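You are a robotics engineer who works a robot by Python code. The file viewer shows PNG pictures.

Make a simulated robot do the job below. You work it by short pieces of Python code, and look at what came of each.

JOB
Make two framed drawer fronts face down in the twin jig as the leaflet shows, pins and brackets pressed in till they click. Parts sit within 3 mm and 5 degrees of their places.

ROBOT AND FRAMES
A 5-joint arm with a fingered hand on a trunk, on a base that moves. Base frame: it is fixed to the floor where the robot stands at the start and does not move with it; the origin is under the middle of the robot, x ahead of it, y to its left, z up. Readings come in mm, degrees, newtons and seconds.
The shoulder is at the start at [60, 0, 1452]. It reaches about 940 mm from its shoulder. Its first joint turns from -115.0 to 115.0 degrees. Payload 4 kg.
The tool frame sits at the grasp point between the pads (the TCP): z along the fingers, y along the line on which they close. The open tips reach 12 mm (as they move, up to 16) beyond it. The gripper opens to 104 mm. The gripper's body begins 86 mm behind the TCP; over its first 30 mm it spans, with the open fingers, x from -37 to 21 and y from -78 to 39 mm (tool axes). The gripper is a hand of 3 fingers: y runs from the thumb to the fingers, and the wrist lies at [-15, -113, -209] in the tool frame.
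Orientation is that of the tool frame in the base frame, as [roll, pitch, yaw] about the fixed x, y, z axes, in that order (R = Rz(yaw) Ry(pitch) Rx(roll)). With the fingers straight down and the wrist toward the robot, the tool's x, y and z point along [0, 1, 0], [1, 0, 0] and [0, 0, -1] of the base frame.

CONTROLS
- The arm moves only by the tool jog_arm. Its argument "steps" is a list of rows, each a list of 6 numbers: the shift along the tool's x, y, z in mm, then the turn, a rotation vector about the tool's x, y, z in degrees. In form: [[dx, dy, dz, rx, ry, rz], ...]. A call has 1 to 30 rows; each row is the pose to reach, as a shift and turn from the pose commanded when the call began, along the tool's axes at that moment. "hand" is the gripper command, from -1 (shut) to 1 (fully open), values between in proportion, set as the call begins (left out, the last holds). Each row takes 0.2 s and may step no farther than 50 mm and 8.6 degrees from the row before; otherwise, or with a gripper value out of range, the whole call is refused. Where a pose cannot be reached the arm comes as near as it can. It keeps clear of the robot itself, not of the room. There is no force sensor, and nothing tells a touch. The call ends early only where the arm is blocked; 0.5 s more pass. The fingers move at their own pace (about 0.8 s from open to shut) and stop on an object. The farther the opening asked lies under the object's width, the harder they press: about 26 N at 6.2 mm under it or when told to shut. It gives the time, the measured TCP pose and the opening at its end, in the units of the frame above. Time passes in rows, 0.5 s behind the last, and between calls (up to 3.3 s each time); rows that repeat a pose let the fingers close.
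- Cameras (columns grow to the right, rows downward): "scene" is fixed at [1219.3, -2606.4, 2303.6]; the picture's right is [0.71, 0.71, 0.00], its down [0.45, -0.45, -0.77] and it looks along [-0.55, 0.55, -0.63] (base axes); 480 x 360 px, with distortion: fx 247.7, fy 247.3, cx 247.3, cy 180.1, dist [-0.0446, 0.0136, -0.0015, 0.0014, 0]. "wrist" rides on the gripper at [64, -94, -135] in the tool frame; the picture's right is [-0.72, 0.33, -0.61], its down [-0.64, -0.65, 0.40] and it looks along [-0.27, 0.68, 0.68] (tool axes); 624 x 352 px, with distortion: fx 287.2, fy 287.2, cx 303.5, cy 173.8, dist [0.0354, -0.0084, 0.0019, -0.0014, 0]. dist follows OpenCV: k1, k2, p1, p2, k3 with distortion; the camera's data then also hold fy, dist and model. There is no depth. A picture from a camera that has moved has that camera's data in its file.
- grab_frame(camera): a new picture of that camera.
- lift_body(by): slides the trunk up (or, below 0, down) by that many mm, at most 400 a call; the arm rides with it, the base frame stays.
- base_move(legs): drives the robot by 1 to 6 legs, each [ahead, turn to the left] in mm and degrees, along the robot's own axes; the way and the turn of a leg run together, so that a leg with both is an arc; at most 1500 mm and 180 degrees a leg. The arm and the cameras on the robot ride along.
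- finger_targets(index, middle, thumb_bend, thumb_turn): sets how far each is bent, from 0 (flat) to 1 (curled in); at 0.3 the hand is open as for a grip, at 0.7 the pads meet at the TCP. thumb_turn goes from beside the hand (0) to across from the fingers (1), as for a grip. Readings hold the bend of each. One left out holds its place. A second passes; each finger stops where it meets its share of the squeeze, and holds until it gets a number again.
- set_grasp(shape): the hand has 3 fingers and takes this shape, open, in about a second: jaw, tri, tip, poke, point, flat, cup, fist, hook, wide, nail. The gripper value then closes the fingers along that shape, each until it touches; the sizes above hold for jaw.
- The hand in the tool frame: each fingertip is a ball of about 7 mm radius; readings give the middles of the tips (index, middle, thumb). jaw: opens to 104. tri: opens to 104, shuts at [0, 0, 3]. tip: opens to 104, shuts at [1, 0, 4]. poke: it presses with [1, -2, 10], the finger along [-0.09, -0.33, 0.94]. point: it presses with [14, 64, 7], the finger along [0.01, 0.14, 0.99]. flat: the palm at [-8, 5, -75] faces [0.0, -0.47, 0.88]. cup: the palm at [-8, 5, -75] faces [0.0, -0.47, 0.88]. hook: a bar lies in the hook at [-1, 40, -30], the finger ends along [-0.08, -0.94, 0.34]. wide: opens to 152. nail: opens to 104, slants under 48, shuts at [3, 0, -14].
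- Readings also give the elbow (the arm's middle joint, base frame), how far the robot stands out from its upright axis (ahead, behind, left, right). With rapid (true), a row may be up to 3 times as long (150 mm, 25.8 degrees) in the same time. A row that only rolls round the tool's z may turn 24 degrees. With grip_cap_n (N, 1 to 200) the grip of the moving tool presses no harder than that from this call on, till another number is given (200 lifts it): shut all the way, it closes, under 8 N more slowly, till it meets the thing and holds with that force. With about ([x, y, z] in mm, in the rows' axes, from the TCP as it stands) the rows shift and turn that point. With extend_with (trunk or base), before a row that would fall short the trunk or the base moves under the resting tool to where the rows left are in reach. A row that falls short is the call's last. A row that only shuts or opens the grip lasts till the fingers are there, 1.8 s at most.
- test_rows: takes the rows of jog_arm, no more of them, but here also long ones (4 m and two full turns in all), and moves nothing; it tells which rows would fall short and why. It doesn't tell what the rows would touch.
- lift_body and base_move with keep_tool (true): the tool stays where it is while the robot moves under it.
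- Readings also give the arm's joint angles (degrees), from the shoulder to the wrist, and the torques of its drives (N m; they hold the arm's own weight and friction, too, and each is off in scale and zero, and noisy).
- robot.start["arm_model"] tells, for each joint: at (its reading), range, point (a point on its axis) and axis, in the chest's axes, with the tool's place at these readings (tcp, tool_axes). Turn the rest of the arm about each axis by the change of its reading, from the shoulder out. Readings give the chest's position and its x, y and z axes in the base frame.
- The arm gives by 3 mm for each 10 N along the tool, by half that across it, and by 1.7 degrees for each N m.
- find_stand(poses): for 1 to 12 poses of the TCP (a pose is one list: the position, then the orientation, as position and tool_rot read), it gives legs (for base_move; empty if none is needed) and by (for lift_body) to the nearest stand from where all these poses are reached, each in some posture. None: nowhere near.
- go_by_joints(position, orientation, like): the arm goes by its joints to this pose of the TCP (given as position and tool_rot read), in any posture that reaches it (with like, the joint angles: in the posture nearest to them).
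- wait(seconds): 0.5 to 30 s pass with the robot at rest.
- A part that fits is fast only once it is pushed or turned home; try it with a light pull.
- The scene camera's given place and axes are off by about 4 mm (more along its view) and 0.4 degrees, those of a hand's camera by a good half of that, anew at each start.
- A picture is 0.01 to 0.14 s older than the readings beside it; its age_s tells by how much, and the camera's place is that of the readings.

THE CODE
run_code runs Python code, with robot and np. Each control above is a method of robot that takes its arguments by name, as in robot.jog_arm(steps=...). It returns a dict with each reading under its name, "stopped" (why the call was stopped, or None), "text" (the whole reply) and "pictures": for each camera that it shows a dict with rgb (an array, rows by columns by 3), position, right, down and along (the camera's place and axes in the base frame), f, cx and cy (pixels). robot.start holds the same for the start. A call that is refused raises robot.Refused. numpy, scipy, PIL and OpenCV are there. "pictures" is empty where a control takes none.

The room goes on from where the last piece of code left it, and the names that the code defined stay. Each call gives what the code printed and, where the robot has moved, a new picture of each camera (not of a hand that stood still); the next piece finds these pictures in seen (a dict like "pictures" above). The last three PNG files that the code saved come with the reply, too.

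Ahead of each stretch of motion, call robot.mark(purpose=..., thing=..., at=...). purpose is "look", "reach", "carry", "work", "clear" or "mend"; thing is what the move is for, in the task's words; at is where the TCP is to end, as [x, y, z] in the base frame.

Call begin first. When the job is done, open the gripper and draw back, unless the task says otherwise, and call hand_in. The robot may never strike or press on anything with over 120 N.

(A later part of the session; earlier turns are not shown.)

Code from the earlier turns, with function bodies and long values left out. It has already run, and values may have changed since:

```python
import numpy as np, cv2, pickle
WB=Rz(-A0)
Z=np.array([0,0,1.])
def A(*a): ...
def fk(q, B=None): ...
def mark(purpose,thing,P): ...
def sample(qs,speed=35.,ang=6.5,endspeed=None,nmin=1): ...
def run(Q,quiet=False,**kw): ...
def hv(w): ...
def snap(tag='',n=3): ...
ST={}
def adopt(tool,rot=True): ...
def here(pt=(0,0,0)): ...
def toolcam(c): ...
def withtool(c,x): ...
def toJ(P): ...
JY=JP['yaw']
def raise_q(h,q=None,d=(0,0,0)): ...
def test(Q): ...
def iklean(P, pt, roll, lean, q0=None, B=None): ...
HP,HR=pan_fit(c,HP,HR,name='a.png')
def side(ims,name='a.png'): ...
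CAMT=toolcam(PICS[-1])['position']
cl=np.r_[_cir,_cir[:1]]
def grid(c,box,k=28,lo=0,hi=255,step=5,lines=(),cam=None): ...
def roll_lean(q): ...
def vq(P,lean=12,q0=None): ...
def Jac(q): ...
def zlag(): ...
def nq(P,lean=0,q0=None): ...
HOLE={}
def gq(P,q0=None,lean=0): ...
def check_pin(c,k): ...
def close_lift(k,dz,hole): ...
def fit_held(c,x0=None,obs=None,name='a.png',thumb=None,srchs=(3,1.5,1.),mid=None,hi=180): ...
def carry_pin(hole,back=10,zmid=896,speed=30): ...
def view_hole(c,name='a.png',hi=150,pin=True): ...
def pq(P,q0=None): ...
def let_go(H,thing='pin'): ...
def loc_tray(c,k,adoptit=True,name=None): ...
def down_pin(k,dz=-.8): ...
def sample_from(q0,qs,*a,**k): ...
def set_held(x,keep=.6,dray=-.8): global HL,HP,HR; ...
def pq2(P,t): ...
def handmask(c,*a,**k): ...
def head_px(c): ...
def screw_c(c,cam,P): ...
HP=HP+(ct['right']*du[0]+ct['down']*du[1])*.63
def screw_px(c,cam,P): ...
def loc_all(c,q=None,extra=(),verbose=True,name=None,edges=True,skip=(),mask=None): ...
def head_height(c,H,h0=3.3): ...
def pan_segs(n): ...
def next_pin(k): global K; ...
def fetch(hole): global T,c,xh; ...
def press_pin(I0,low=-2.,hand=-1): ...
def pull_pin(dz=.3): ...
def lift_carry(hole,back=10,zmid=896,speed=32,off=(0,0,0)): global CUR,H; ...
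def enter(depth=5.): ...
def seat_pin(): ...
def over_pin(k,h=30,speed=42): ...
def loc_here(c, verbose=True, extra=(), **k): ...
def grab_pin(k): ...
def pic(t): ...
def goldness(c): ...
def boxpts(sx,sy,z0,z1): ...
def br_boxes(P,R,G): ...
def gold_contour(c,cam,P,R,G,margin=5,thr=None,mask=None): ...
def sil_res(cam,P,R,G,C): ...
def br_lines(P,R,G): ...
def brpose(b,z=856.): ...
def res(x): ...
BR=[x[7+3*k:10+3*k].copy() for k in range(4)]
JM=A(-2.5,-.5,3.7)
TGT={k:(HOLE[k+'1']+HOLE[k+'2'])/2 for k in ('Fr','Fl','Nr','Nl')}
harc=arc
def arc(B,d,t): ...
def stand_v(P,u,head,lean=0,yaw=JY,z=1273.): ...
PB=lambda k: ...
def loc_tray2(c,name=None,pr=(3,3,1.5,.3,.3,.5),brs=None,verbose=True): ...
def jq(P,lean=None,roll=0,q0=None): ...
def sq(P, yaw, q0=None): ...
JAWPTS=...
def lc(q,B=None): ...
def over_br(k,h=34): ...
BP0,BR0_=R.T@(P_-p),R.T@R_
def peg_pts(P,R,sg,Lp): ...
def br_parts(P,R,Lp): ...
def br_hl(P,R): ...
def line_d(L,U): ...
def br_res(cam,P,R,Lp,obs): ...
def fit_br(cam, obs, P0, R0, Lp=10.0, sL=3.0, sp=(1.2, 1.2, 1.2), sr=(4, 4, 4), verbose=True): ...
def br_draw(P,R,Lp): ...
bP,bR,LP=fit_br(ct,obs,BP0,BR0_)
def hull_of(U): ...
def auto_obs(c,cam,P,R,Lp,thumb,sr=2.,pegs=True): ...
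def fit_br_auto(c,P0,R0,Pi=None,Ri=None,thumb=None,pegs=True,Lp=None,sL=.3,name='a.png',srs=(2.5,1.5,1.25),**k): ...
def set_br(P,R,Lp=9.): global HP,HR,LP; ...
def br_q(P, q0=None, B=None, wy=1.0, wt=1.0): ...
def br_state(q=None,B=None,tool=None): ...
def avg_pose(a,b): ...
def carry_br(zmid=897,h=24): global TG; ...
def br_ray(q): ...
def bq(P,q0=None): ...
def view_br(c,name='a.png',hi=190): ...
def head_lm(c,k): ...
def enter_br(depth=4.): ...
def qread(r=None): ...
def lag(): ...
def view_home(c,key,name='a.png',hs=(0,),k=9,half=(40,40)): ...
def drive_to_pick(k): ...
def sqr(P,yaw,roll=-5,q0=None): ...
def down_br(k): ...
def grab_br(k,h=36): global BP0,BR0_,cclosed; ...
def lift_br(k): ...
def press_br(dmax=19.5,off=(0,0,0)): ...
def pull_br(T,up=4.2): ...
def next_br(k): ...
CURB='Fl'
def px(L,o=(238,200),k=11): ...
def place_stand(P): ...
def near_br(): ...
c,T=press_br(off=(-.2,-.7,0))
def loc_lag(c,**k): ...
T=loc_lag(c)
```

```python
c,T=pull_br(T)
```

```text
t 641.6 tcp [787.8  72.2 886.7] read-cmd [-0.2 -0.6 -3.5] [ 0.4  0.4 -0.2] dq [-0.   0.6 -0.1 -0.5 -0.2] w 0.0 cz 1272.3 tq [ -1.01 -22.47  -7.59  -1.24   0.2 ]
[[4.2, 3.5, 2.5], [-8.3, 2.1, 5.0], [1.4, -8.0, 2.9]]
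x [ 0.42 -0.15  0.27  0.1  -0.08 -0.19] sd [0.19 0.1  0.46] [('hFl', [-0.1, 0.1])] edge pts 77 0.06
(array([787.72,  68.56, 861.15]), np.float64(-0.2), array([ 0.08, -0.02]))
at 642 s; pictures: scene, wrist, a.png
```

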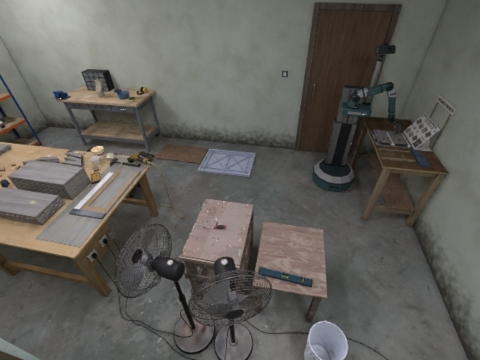

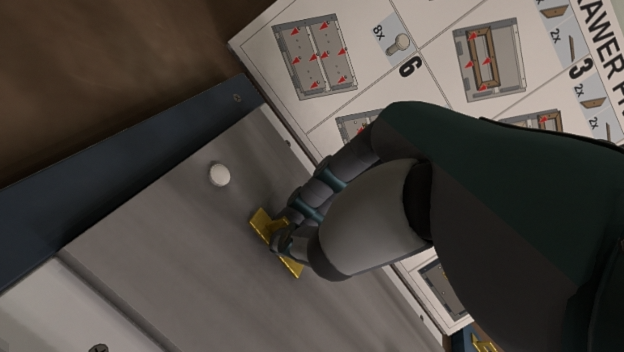

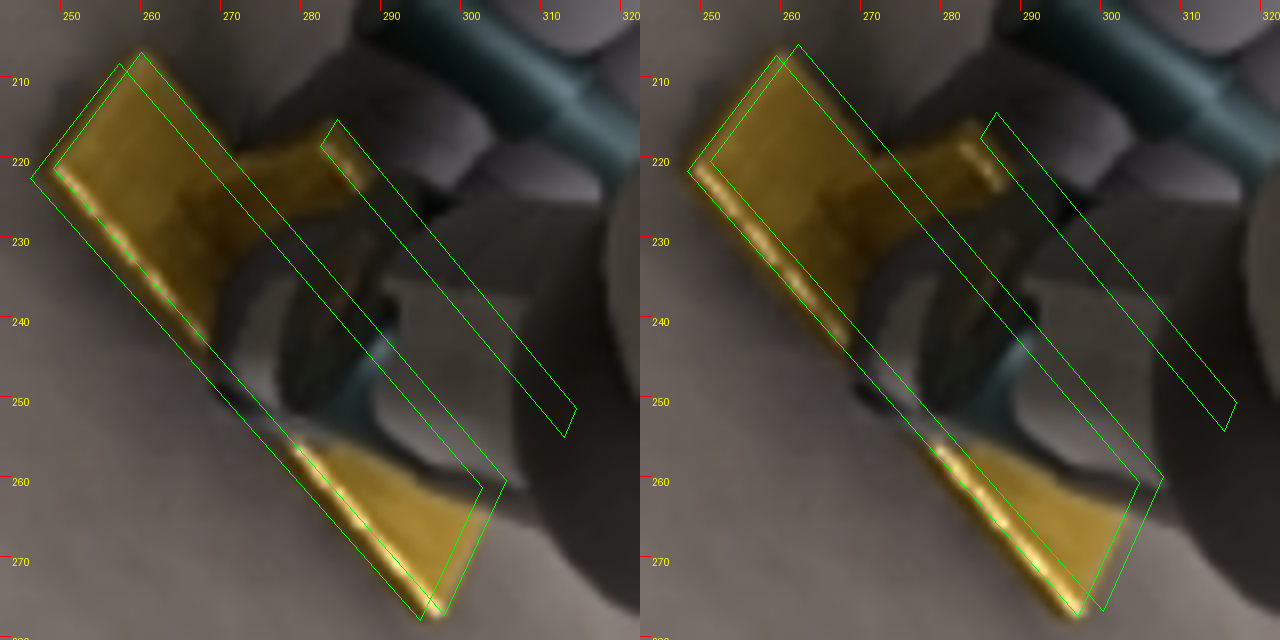

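```python
dd,Bp,qp=drive_to_pick(0); print(dd,Bp,qp.round(0))
B_=ST['B'].copy(); q_=ST['q'].copy(); qr=raise_q(38)
try:
    ST['B']=Bp; ST['q']=qr
    q1=sq(PB(0)+Z*34,JY+BR[0][2],A(-81,75,55,10,-11.5)); Q=sample(harc(q1,930,JM),40,6.5,14)
    for q in Q+[sqr(PB(0),JY+BR[0][2],-5,q1)]: print(fk(q)[0].round(0),lc(q))
finally:
    ST['B']=B_; ST['q']=q_
```

```text
248.10072781413507 [ 210.16 -126.86  -89.77 1271.7 ] [-82.  81.  51.  11. -12.]
[ 162. -520. 1192.] 761
[ 154. -529. 1168.] 754
[ 141. -544. 1133.] 744
[ 128. -563. 1092.] 733
[ 115. -583. 1051.] 721
[ 105. -601. 1019.] 712
[  96. -615.  993.] 705
[  90. -628.  973.] 699
at 642 s; pictures: none, as the robot has not moved
```

```python
try:
    ST['B']=Bp; ST['q']=qr
    for q in list(Q)+[sqr(PB(0),JY+BR[0][2],-5,q1)]: print(fk(q)[0].round(0),lc(q))
finally:
    ST['B']=B_; ST['q']=q_
print(JAWPTS.min(0),JAWPTS.max(0),len(JAWPTS))
```

```text
[ 801. -183.  931.] 115
[ 822. -196.  935.] 100
[ 850. -213.  935.] 76
[ 879. -232.  932.] 48
[ 906. -249.  926.] 22
[ 925. -261.  919.] 21
[ 939. -270.  913.] 27
[ 949. -276.  907.] 25
[ 949. -276.  873.] 24
[ -37.  -94. -135.] [90. 68. 10.] 14
at 642 s; pictures: none, as the robot has not moved
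```

```python
c,T=next_br(0)
```

```text
drive 248 [ 210. -127.  -90. 1272.] [-82.  81.  51.  11. -12.] leaflet 126 base 165.00262571509768 tcp [788.  73. 928.]
t 642.8 tcp [787.   74.1 927. ] read-cmd [-1.   1.2 -1.2] [ 0.3  0.1 -0.1] dq [-0.1  0.5 -0.  -0.5 -0.2] w 25.2 cz 1271.9 tq [  0.01 -18.18  -6.77  -0.43   0.1 ]
base [ 210.4 -128.5  -89.9 1272.2] off [ 0.2 -1.6 -0.1  0.5]
t 644.9 tcp [ 788.3 -178.4  927.1] read-cmd [-0.8 -0.4 -1.6] [ 0.2  0.2 -0.2] dq [-0.   0.5 -0.  -0.5 -0.2] w 26.1 cz 1272.2 tq [ -0.22 -18.78  -6.27  -0.48   0.1 ]
lean (np.float64(3.1977845757204178e-15), np.float64(6.934449739765675))
7 rows, leaflet 19
Traceback (most recent call last):
  File "code401", line 1, in <module>
    c,T=next_br(0)
        ~~~~~~~^^^
  File "code389", line 6, in next_br
    c=over_br(k); T=loc_tray2(c,'b.png'); return c,T
  File "code358", line 14, in over_br
    Q=sample(harc(q1,930,JM),40,6.5,14); cl_=min(lc(q) for q in Q); print(len(Q),'rows, leaflet',cl_); assert cl_>20 and len(Q)<28
                                                                                                              ^^^^^^^^^^^^^^^^^^^^
AssertionError
at 645 s; pictures: scene, wrist
```

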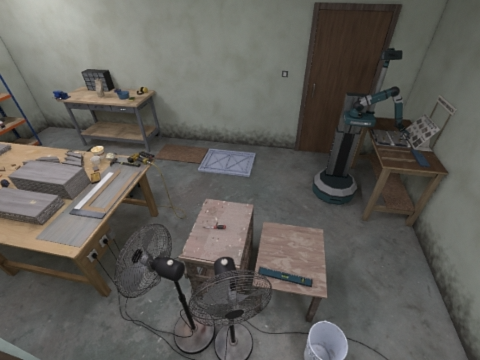

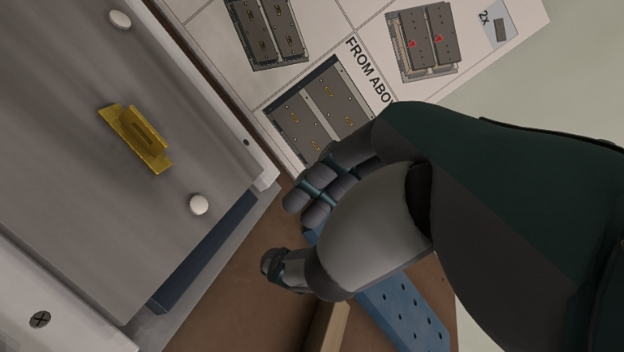

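```python
def curve_q(q1,zmid,pt,side_=(0,0,0),n=7):
    q0=ST['q']; P0=here(pt); p1,R1=fk(q1); P1=p1+R1@pt; out=[]
    for t in np.linspace(0,1,n+2)[1:-1]:
        q=q0+(q1-q0)*t; P=P0+(P1-P0)*t+A(*side_)*np.sin(np.pi*t); P[2]+=(zmid-(P0[2]+P1[2])/2)*np.sin(np.pi*t)**.7
        out.append(iklean(P,pt,*roll_lean(q),q))
    return out+[q1]
q1=sq(PB(0)+Z*34,JY+BR[0][2],A(-81,75,55,10,-11.5))
Q=sample(curve_q(q1,927,JM,(-8,-24,0)),40,6.5,14)
for q in Q: print(fk(q)[0].round(0),lc(q))
assert min(lc(q) for q in Q)>22; r=test(Q); assert 'every row' in r['text']
run(Q,hand=hv(26),grip_cap_n=200); c=snap('over br0',6); T=loc_tray2(c,'b.png')
```

```text
[ 798. -190.  931.] 117
[ 814. -209.  933.] 105
[ 838. -233.  933.] 84
[ 867. -254.  930.] 57
[ 897. -267.  924.] 33
[ 920. -272.  918.] 34
[ 937. -275.  912.] 28
[ 949. -276.  907.] 25
every row is in reach
fingertips at the last pose, as now bent (base frame): [[954.0, 316.0, 901.0], [964.0, 303.0, 903.0], [925.0, 288.0, 902.0]]
t 647.1 tcp [ 949.3 -276.1  904.7] read-cmd [-0.1  0.1 -2.4] [-0.2 -0.   0.3] dq [-0.1  0.5 -0.1 -0.4 -0.2] w 26.1 cz 1272.2 tq [  0.06 -24.43  -9.39  -0.5    0.07]
x [ 0.79  0.28 -2.24  0.05 -0.05  0.33] sd [0.42 0.54 1.19 0.3  0.3  0.3 ] [('T0', [0.1, 0.1]), ('T1', [-0.1, -0.1])] []
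at 647 s; pictures: scene, wrist, b.png
```

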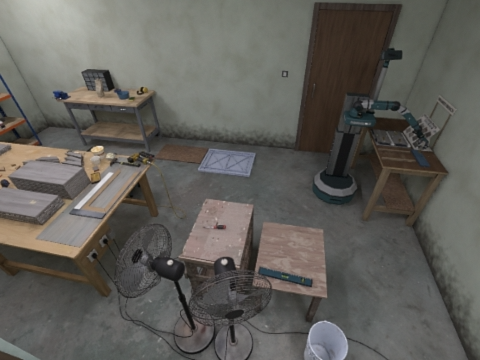

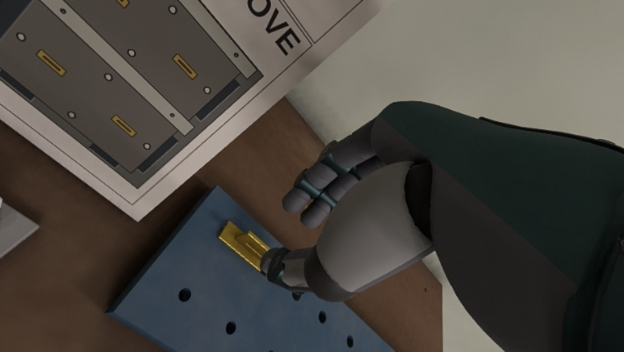

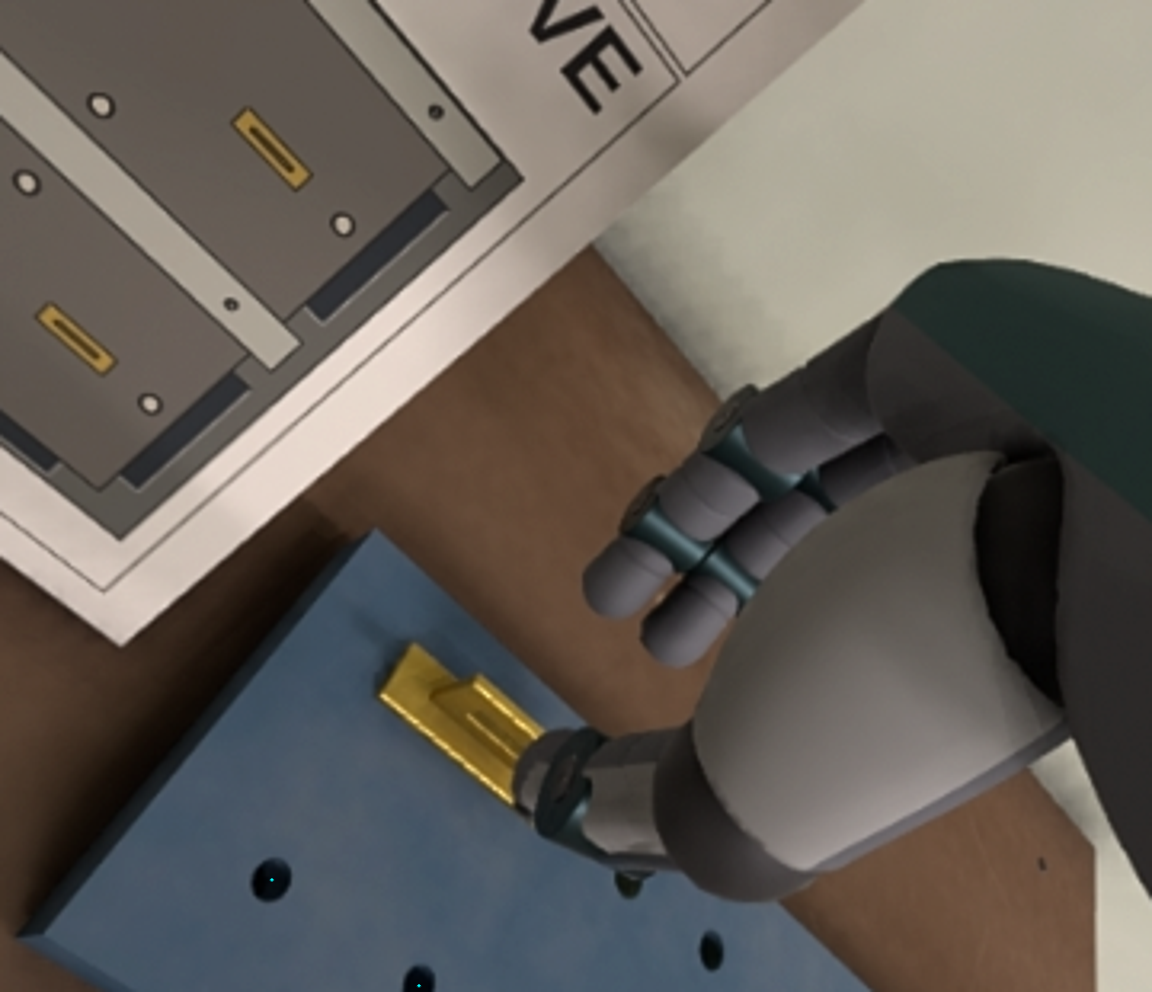

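```python
adopt(T)
c=down_br(0); T=loc_tray2(c); e=T[0]+T[1]@JM-PB(0); print('tips mid vs target',e.round(2)); assert np.abs(e).max()<1.8
c=grab_br(0)
side([grid(c,(238,200,318,280),8,0,190,step=10,lines=br_draw(BP0,BR0_,8.9),cam=toolcam(c)),grid(c,(238,200,318,280),8,0,190,step=10)],'a.png')
```

```text
dp [ 1.7  0.6 -4.7] dR [ 0.05 -0.05  0.33]
[array([-82.4,  75.7,  57.7,   7.1, -11.1]), array([-82.4,  76.9,  58.6,   3. , -11.1]), array([-82.4,  77.7,  58.9,   1. , -11. ])] (np.float64(-5.000000000000011), np.float64(7.387285202632594)) leaflet 25
t 648.1 tcp [ 947.5 -275.4  872.8] read-cmd [-1.6  0.9 -0.3] [-0.2  0.1  0. ] dq [-0.1  0.5 -0.5  0.  -0.3] w 26.1 cz 1272.1 tq [ -0.08 -23.85  -9.07  -0.53   0.08]
x [ 0.7  -0.09  0.15 -0.01  0.    0.02] sd [0.34 0.49 0.76 0.28 0.3  0.25] [('T0', [-0.0, 0.0]), ('T1', [0.0, -0.0])] []
tips mid vs target [ 0.7  -0.09  0.15]
t 649.6 tcp [ 949.2 -275.7  872.9] read-cmd [ 0.1  0.5 -0.2] [-0.2  0.2  0. ] dq [-0.1  0.4 -0.4 -0.1 -0.3] w 0.4 cz 1272.1 tq [  0.05 -23.41  -9.38  -0.47   0.09]
0.4 [[6.6, 2.7, 4.4], [-10.4, 3.6, 3.6], [-0.3, -10.5, 1.8]]
x [ 0.05 -0.27 -0.09 -0.01 -0.    0.1 ] sd [0.34 0.49 0.76 0.28 0.3  0.26] [('T0', [-0.0, 0.0]), ('T1', [0.0, -0.0])] []
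[-0.5  -1.72 16.91] [[ 0.01  0.99 -0.13]
 [ 1.    0.    0.09]
 [ 0.09 -0.13 -0.99]]
at 650 s; pictures: scene, wrist, a.png
```

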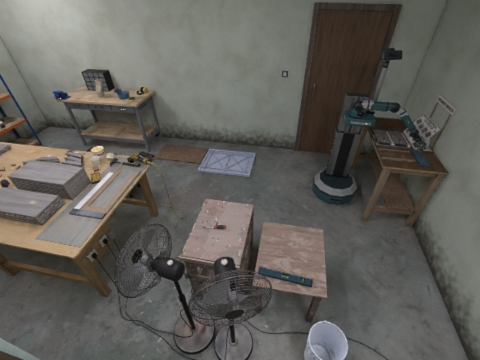

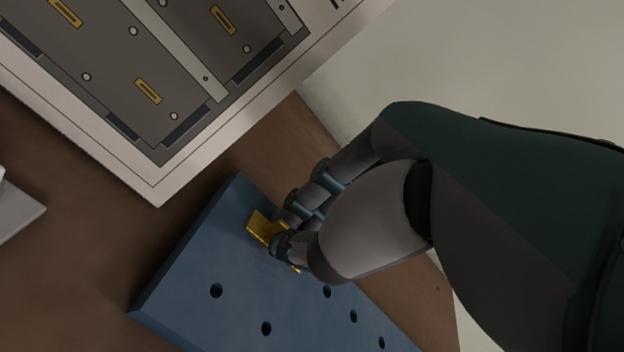

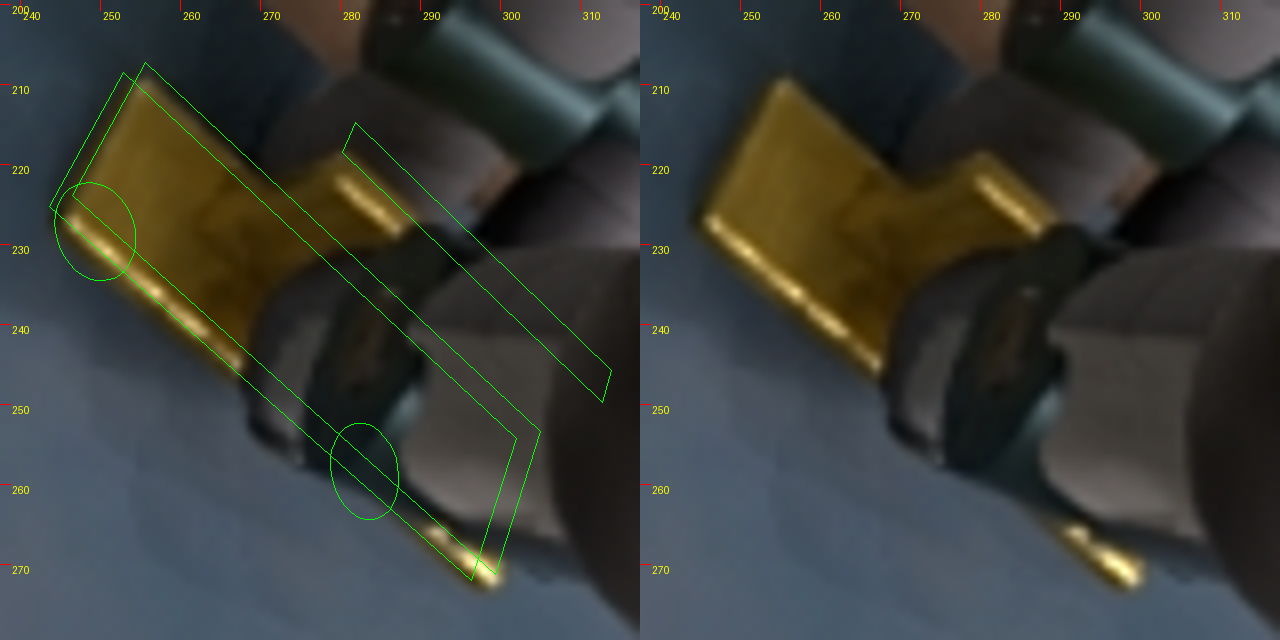

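```python
CURB='Nl'; TG=TGT[CURB]
mark('carry','bracket',TG+Z*16)
c=lift_br(0)
P,R,L_=fit_br_auto(c,BP0,BR0_,Pi=BP0+A(0,-1.3,0),Lp=8.9,name='a.png',sr=(8,8,8),sp=(1.5,1.5,1.2)); print(P,R)
grid(c,(238,200,318,285),11,0,190,step=10).save('b.png')
```

```text
t 651.5 tcp [ 949.4 -276.2  908.8] read-cmd [ 0.3  0.  -0.3] [-0.2  0.3 -0.1] dq [ 0.   0.5 -0.4  0.1 -0.3] w 0.1 cz 1272.1 tq [  0.05 -23.61  -9.67  -0.51   0.1 ]
0.1 [[6.9, 2.6, 3.9], [-9.9, 3.1, 3.4], [0.3, -9.2, 1.6]]
shift [-1.31 -0.16 -0.39] turn [ 0.6 -0.8  2.1] Lp 8.7 sd [0.42 0.28 0.54 0.47 0.49 0.37 0.18] rms 0.63
[-0.48 -2.88 17.2 ] [[ 0.04  0.99 -0.14]
 [ 1.   -0.03  0.07]
 [ 0.07 -0.14 -0.99]]
at 652 s; pictures: scene, wrist, a.png, b.png
```

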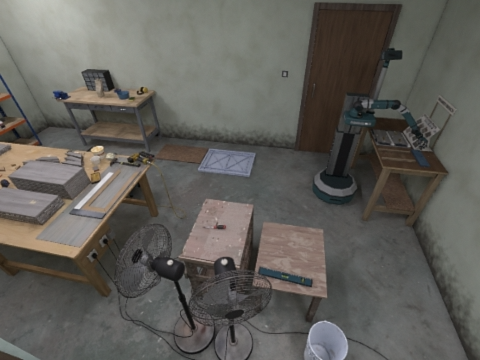

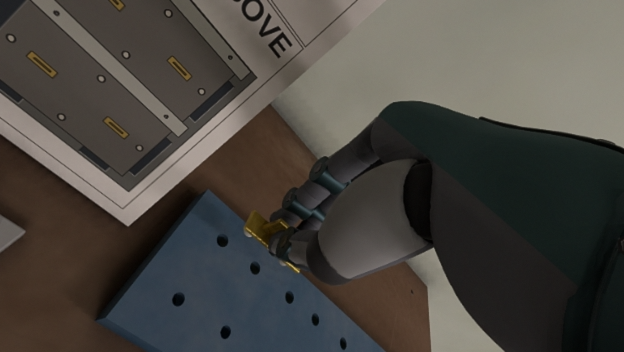

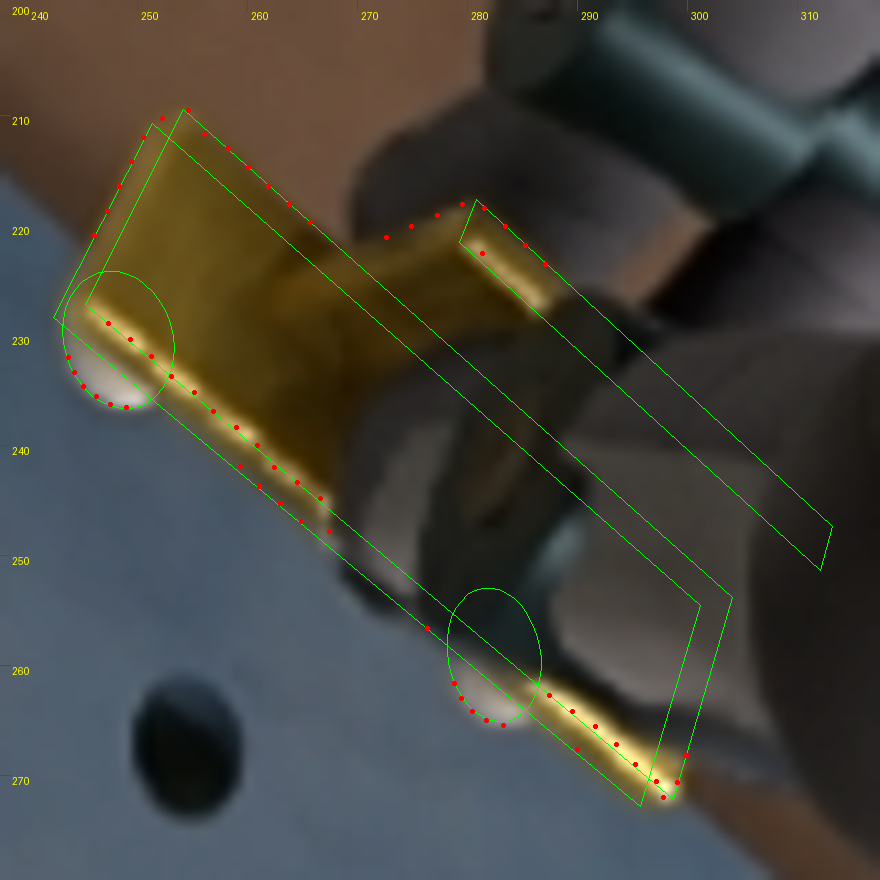

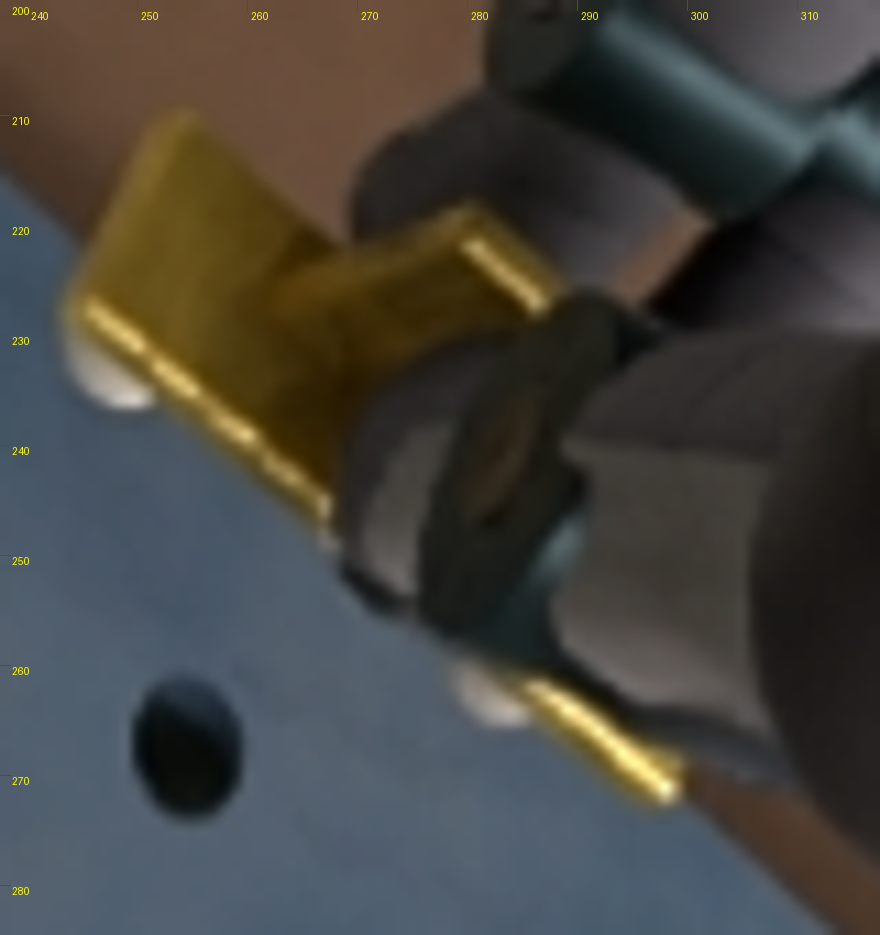

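```python
set_br(P,R,8.9); Pl,Rl=P.copy(),R.copy()
c=carry_br(905,35)
T=loc_here(c,name='b.png')
P,R,L_=fit_br_auto(c,Pl,Rl,Lp=8.9,name='a.png'); print(P,R)
```

```text
drive -324 [ 210.  195.  -90. 1272.] [-79.  52. 136. -50. -12.]
every row is in reach
fingertips at the last pose, as now bent (base frame): [[645.0, 137.0, 923.0], [654.0, 124.0, 926.0], [638.0, 125.0, 925.0]]
t 654.3 tcp [ 608.9 -251.8  927.8] read-cmd [-0.8 -1.2  0.6] [-0.3  0.   0.1] dq [ 0.   0.8 -0.4 -0.5 -0.5] w 0.1 cz 1272.1 tq [  0.23 -13.6   -2.91  -0.46   0.04]
base [ 211.8  196.1  -89.9 1271.9] off [ 2.1  1.1  0.  -0.3]
t 656.3 tcp [608.4  73.2 927.7] read-cmd [-2.6 -0.9  0.8] [-0.5  0.2 -0. ] dq [ 0.1  0.7 -0.4 -0.3 -0.6] w 0.1 cz 1271.9 tq [  0.7  -13.9   -2.42  -0.54   0.04]
0.1 [[6.9, 2.6, 3.9], [-10.3, 4.1, 3.2], [0.7, -8.4, 2.0]]
x [-1.94 -2.02  1.66 -0.47 -0.1   0.33] sd [0.13 0.14 0.28] [('hNl', [-0.6, 0.1]), ('hFl', [-0.3, 0.0]), ('Nl1', [0.0, 0.1]), ('Nl2', [0.1, -0.0]), ('bML', [0.4, 0.3]), ('fF', [2.5, -0.2])] edge pts 109 0.11
shift [ 0.07  0.12 -0.36] turn [ 0.3  0.4 -0.8] Lp 8.7 sd [0.39 0.29 0.53 0.51 0.48 0.39 0.21] rms 0.89
[-0.23 -2.95 17.52] [[ 0.03  0.99 -0.15]
 [ 1.   -0.02  0.08]
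 [ 0.08 -0.15 -0.99]]
at 656 s; pictures: scene, wrist, b.png, a.png
```

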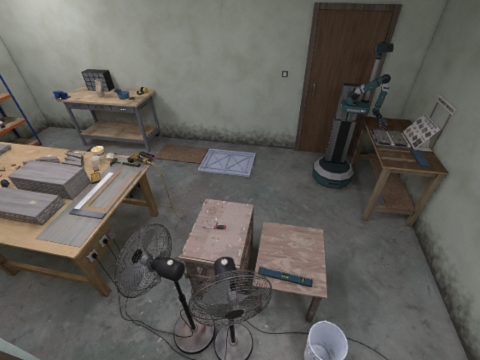

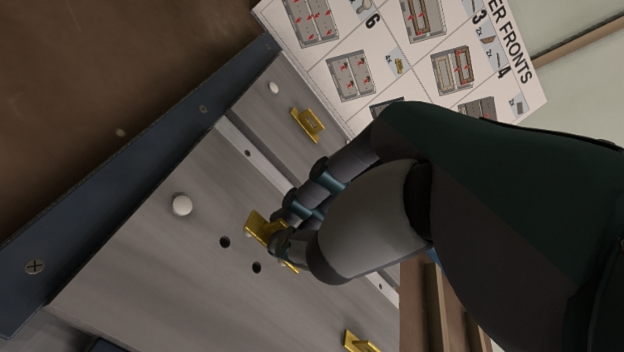

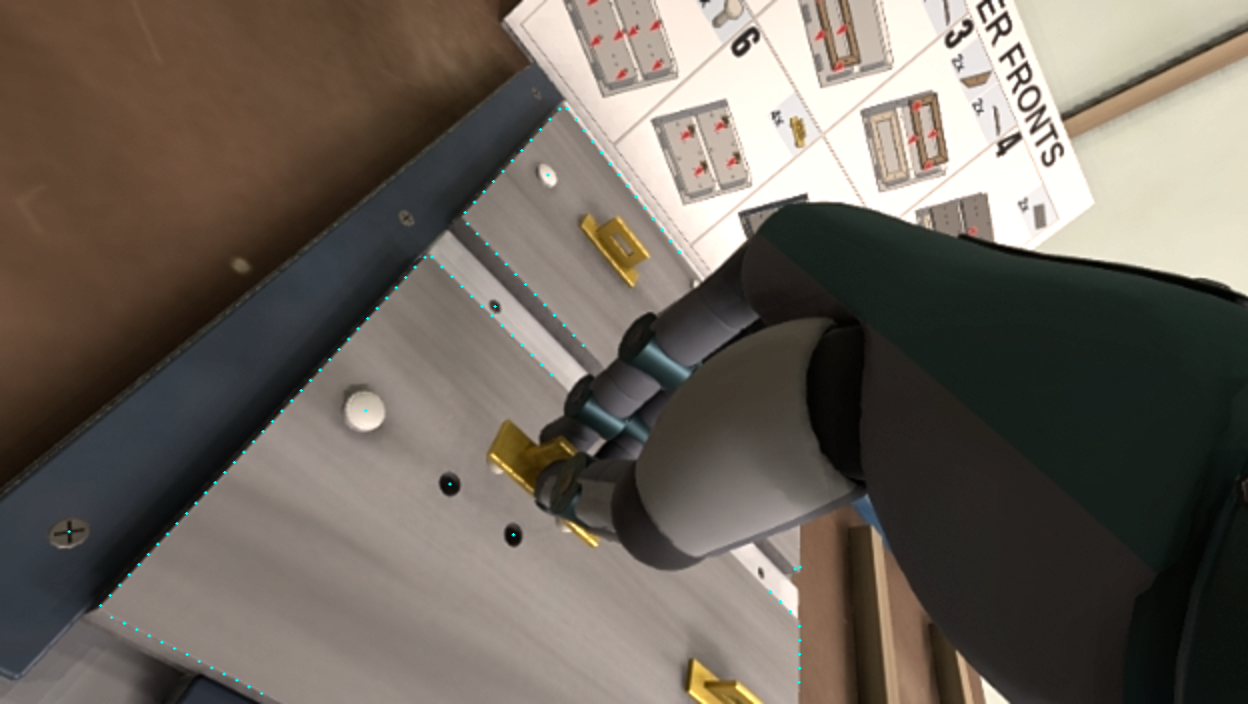

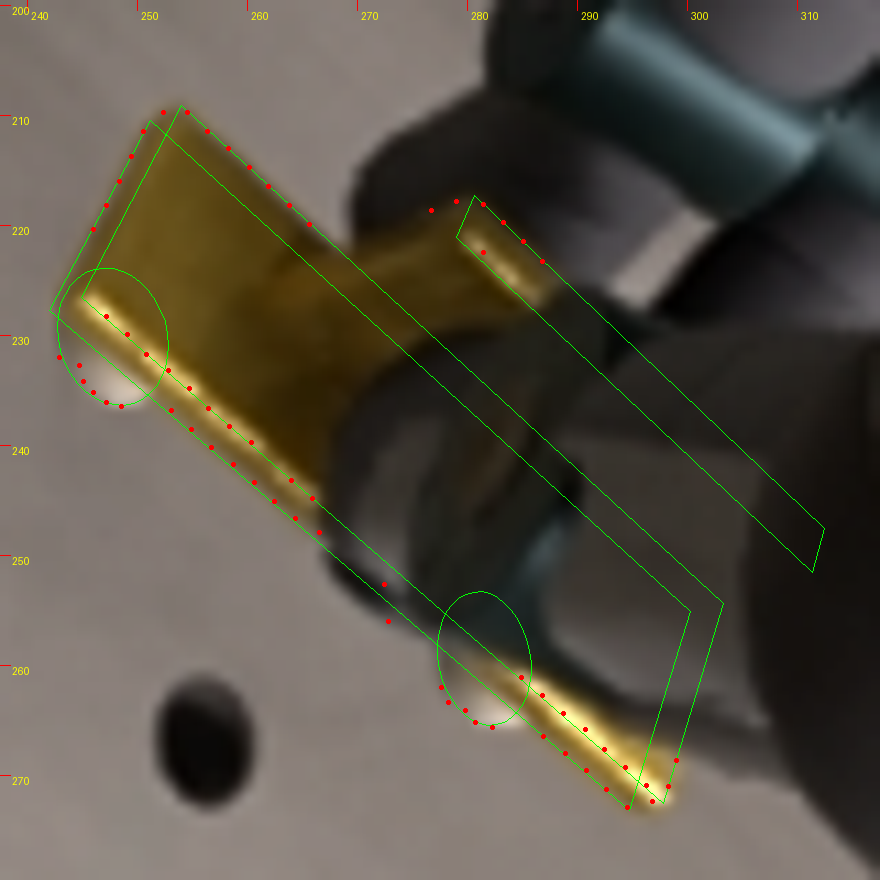

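```python
set_br(*avg_pose((Pl,Rl),(P,R)),8.9); adopt(T)
c,T=near_br()
```

```text
dp [-0.2 -1.4 -3. ] dR [-0.47 -0.1   0.33]
(array([607.07,  68.3 , 876.06]), np.float64(-0.01), array([-0.  , -0.09])) (np.float64(-4.47169465211054), np.float64(8.286934851615964)) [-79.7  49.9 137.9 -49.9 -11.7] leaflet 262
t 657.1 tcp [607.6  69.4 900.8] read-cmd [-1.1 -1.8 -1.5] [0.1 0.5 0. ] dq [ 0.1  0.8 -0.5 -0.  -0.7] w 0.1 cz 1272.5 tq [ -0.05 -15.23  -1.65  -0.61   0.09]
x [ 0.98 -1.85 -2.56 -0.16 -0.1   0.07] sd [0.14 0.09 0.41] [('hNl', [-0.4, 0.5]), ('hFl', [-0.1, -0.0]), ('bML', [0.6, 0.5]), ('fF', [0.2, 0.9])] edge pts 113 0.17
pegs [-2.57  1.15  2.61] yaw 0.06 tilt [ 0.1  -0.26]
holes px [[247.3, 229.6], [280.4, 258.0]] pegs px [[246.9, 230.7], [280.8, 259.5]]
at 657 s; pictures: scene, wrist, a.png
```

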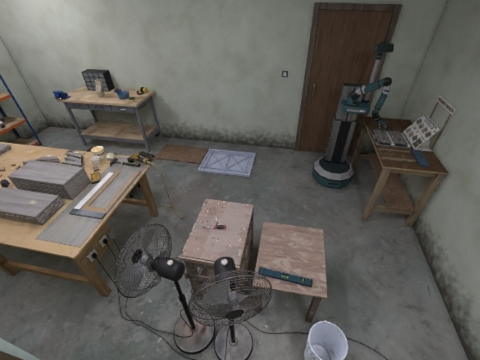

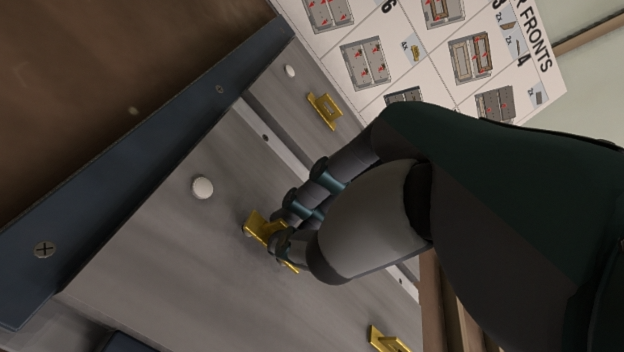

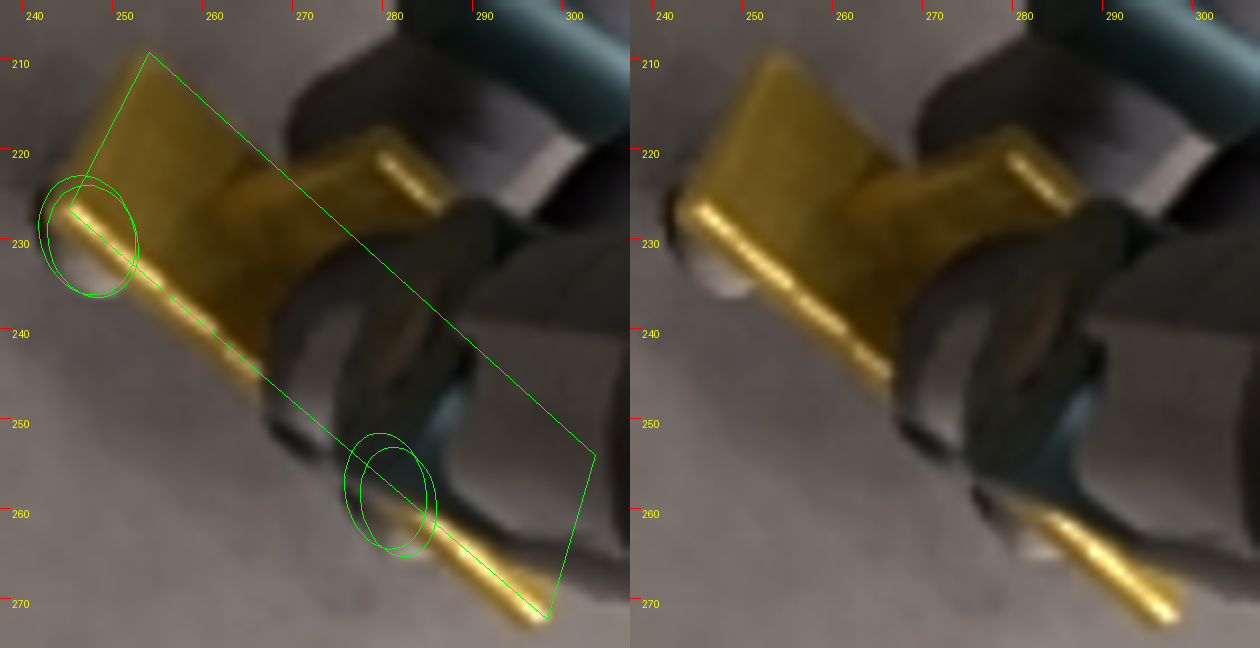

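```python
adopt(T)
c=enter_br(); T=loc_here(c); view_br(c)
```

```text
dp [ 0.8 -3.3 -5.6] dR [-0.64 -0.2   0.4 ]
t 658.1 tcp [610.7  69.5 894.8] read-cmd [-1.6  1.3  1.7] [0.2 0.5 0. ] dq [ 0.1  0.6 -0.4 -0.1 -0.8] w 0.1 cz 1272.5 tq [ -0.09 -13.18  -1.85  -0.24   0.11]
0.1 [[6.9, 2.6, 3.9], [-10.3, 4.1, 3.2], [0.7, -8.4, 2.0]]
x [-0.03 -0.15  1.6  -0.06 -0.13  0.01] sd [0.17 0.09 0.39] [('hNl', [-0.4, 0.3]), ('hFl', [-0.2, -0.0]), ('bMR', [0.2, 0.7]), ('bML', [0.5, 0.3]), ('fF', [0.6, 0.6])] edge pts 111 0.23
pegs [ 0.03 -0.17 -2.4 ] yaw -0.02 tilt [ 0.13 -0.3 ]
holes px [[249.2, 229.6], [283.1, 258.7]] pegs px [[246.9, 230.7], [280.8, 259.5]]
at 658 s; pictures: scene, wrist, a.png
```

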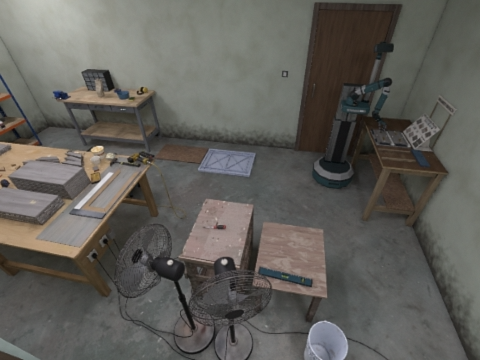

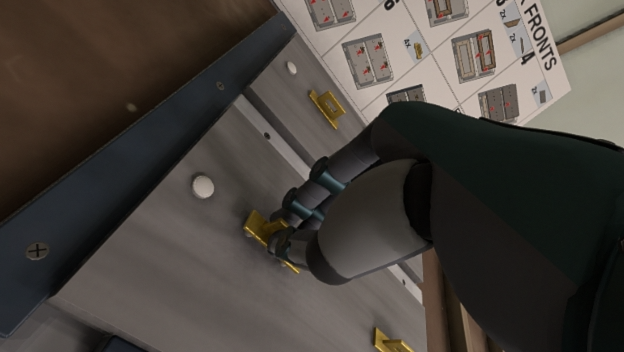

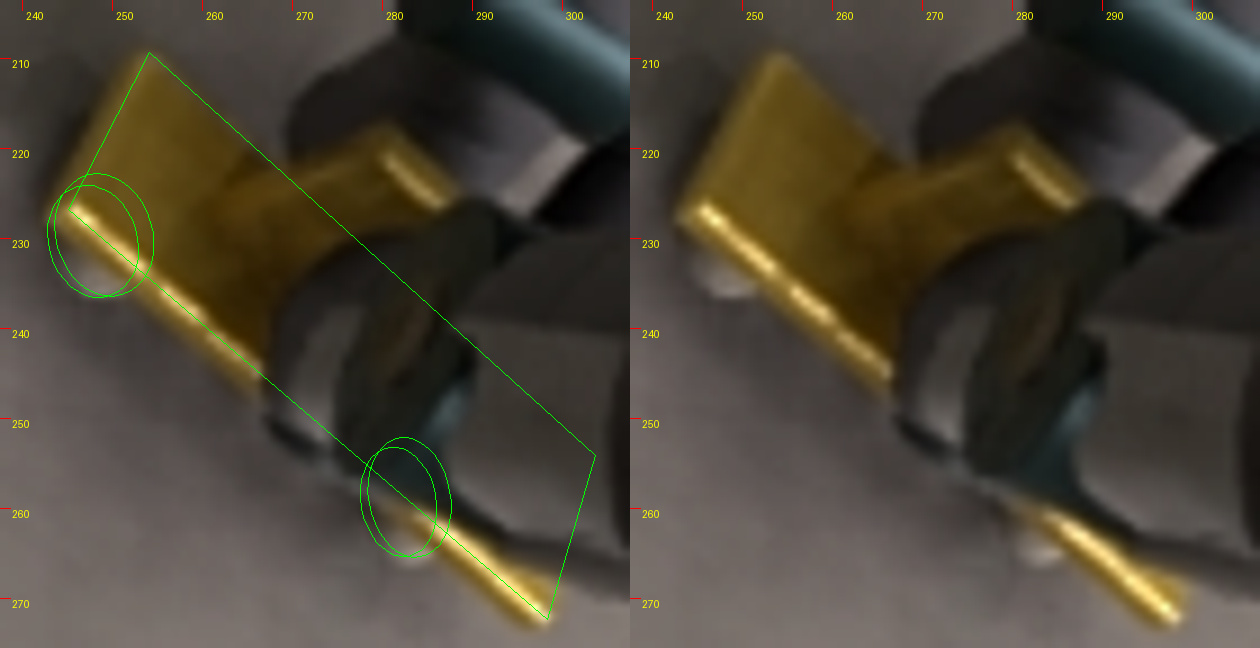

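```python
mark('work','bracket',fk(bq(TG-Z*8.9))[0])
run([bq(TG-Z*d_) for d_ in (5.5,7.2)]); c=snap('in br Nl',6); T=loc_here(c); view_br(c)
```

```text
t 658.8 tcp [611.3  68.3 894.1] read-cmd [-0.9  0.2  4.2] [ 0.1  0.3 -0. ] dq [ 0.1  0.2 -0.3  0.1 -0.8] w 0.1 cz 1272.6 tq [  0.4  -10.02   0.26   0.81  -0.04]
x [-0.39  0.06  5.24  0.13 -0.06  0.03] sd [0.13 0.09 0.41] [('bMR', [0.1, -0.0]), ('bML', [0.3, 0.3]), ('fF', [2.9, -0.4])] edge pts 119 0.11
pegs [-0.36  0.12 -1.96] yaw 0.0 tilt [ 0.06 -0.12]
holes px [[249.3, 229.5], [283.1, 258.6]] pegs px [[246.9, 230.7], [280.8, 259.5]]
at 659 s; pictures: scene, wrist, a.png
```

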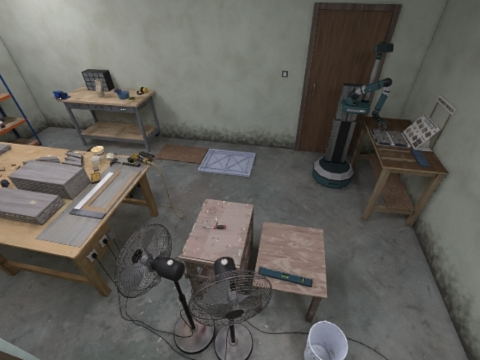

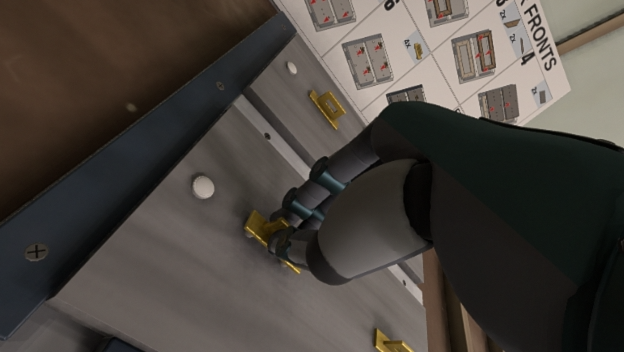

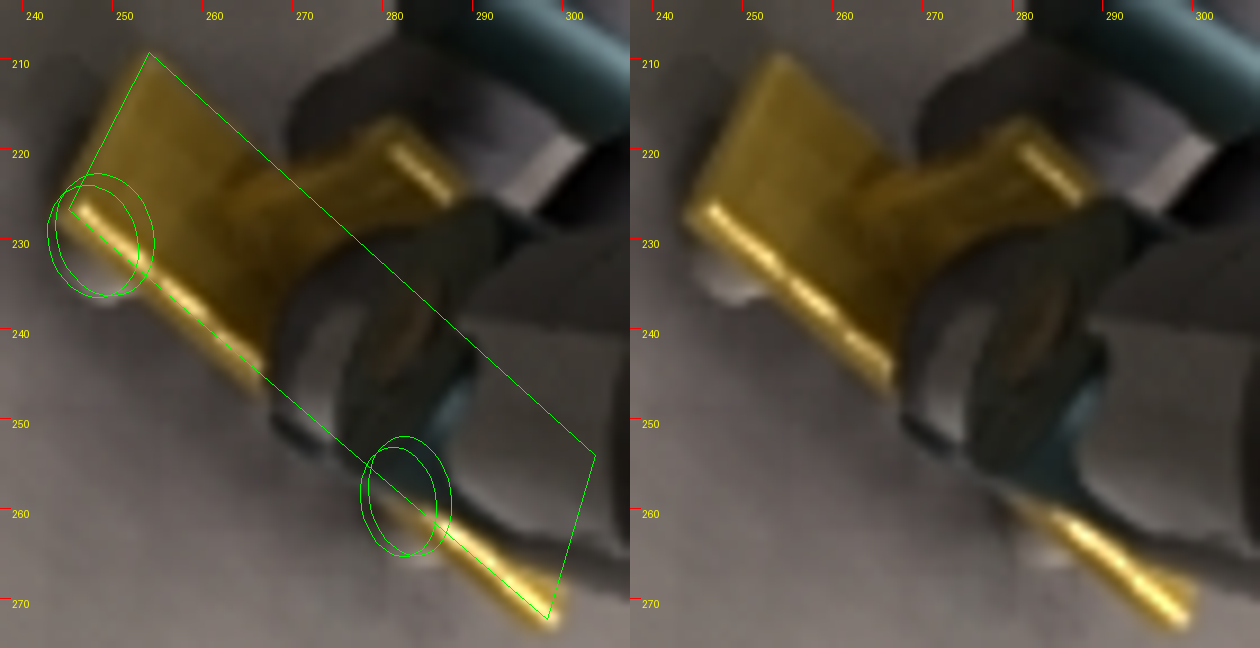

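```python
cin=c; cm=pic('mouth br Nl'); cn=pic('near br Nl')
set0=(HP+HR[:,2]*LP,HR.copy())
def pegs_on_plane(cc,nm):
    T=loc_lag(cc) if cc is cin else cc['tool']
    P,R,L_=fit_br_auto(cc,*set0,Lp=8.9,name=nm,srs=(1.5,1.25,1.0))
    p,Rt=T; pos=p+Rt@CAMT
    for s in (1,-1):
        X=p+Rt@(P+R@A(0,s*16,-8.9)); H=HOLE['Nl1' if s==1 else 'Nl2']; d=(X-pos)/np.linalg.norm(X-pos)
        print(s,(X-H).round(2),'along ray to z=0',(X+d*(H[2]-X[2])/d[2]-H).round(2),'to z=-.7',(X+d*(H[2]-.7-X[2])/d[2]-H).round(2))
    return P,R
print(HOLE['Nl1'],HOLE['Nl2'])
Pin,Rin=pegs_on_plane(cin,'a.png'); pegs_on_plane(cm,None); pegs_on_plane(cn,None)
ims=[]
for cc in (cn,cm,cin):
    cam=withtool(cc,np.zeros(6)); ims.append(grid(cc,(238,218,262,244),17,30,140,step=5,lines=[HOLE[k]+cl*4.25 for k in ('Nl1','Nl2')],cam=cam))
side(ims,'b.png')
ims=[]
for cc in (cn,cm,cin):
    cam=withtool(cc,np.zeros(6)); ims.append(grid(cc,(270,248,294,274),17,30,150,step=5,lines=[HOLE[k]+cl*4.25 for k in ('Nl1','Nl2')],cam=cam))
side(ims,'c.png')
```

```text
[610.34  81.25 870.9 ] [610.99  49.22 870.9 ]
x [-0.35  0.07  0.89  0.09 -0.08  0.04] sd [0.13 0.09 0.35] [('hNl', [-0.3, 0.0]), ('hFl', [-0.3, 0.1]), ('bMR', [0.1, 0.0]), ('bML', [0.4, 0.3]), ('fF', [2.9, -0.5])] edge pts 118 0.13
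shift [ 1.42 -1.26 -1.69] turn [-0.8 -0.  -0.9] Lp 9.7 sd [0.66 0.45 0.94 1.07 0.82 0.79 0.34] rms 1.14
1 [ 1.41 -1.44 -4.05] along ray to z=0 [-1.43  0.55  0.  ] to z=-.7 [-0.94  0.21 -0.7 ]
-1 [ 0.89 -1.4  -3.53] along ray to z=0 [-1.61  1.13  0.  ] to z=-.7 [-1.11  0.63 -0.7 ]
shift [ 0.14 -0.04 -0.05] turn [-0.   1.1 -0.4] Lp 8.6 sd [0.41 0.3  0.54 0.52 0.52 0.42 0.2 ] rms 0.89
1 [-0.11 -0.25 -2.54] along ray to z=0 [-1.9  1.   0. ] to z=-.7 [-1.41  0.65 -0.7 ]
-1 [-0.38 -0.22 -2.34] along ray to z=0 [-2.03  1.47  0.  ] to z=-.7 [-1.54  0.96 -0.7 ]
shift [-0.02  0.13 -0.06] turn [ 0.6  0.7 -0.1] Lp 8.8 sd [0.41 0.31 0.55 0.48 0.49 0.38 0.2 ] rms 1.0
1 [-2.85  1.47  2.63] along ray to z=0 [-1.01  0.19  0.  ] to z=-.7 [-0.52 -0.15 -0.7 ]
-1 [-2.91  1.51  2.46] along ray to z=0 [-1.19 -0.24  0.  ] to z=-.7 [-0.69 -0.74 -0.7 ]
at 659 s; pictures: a.png, b.png, c.png
```

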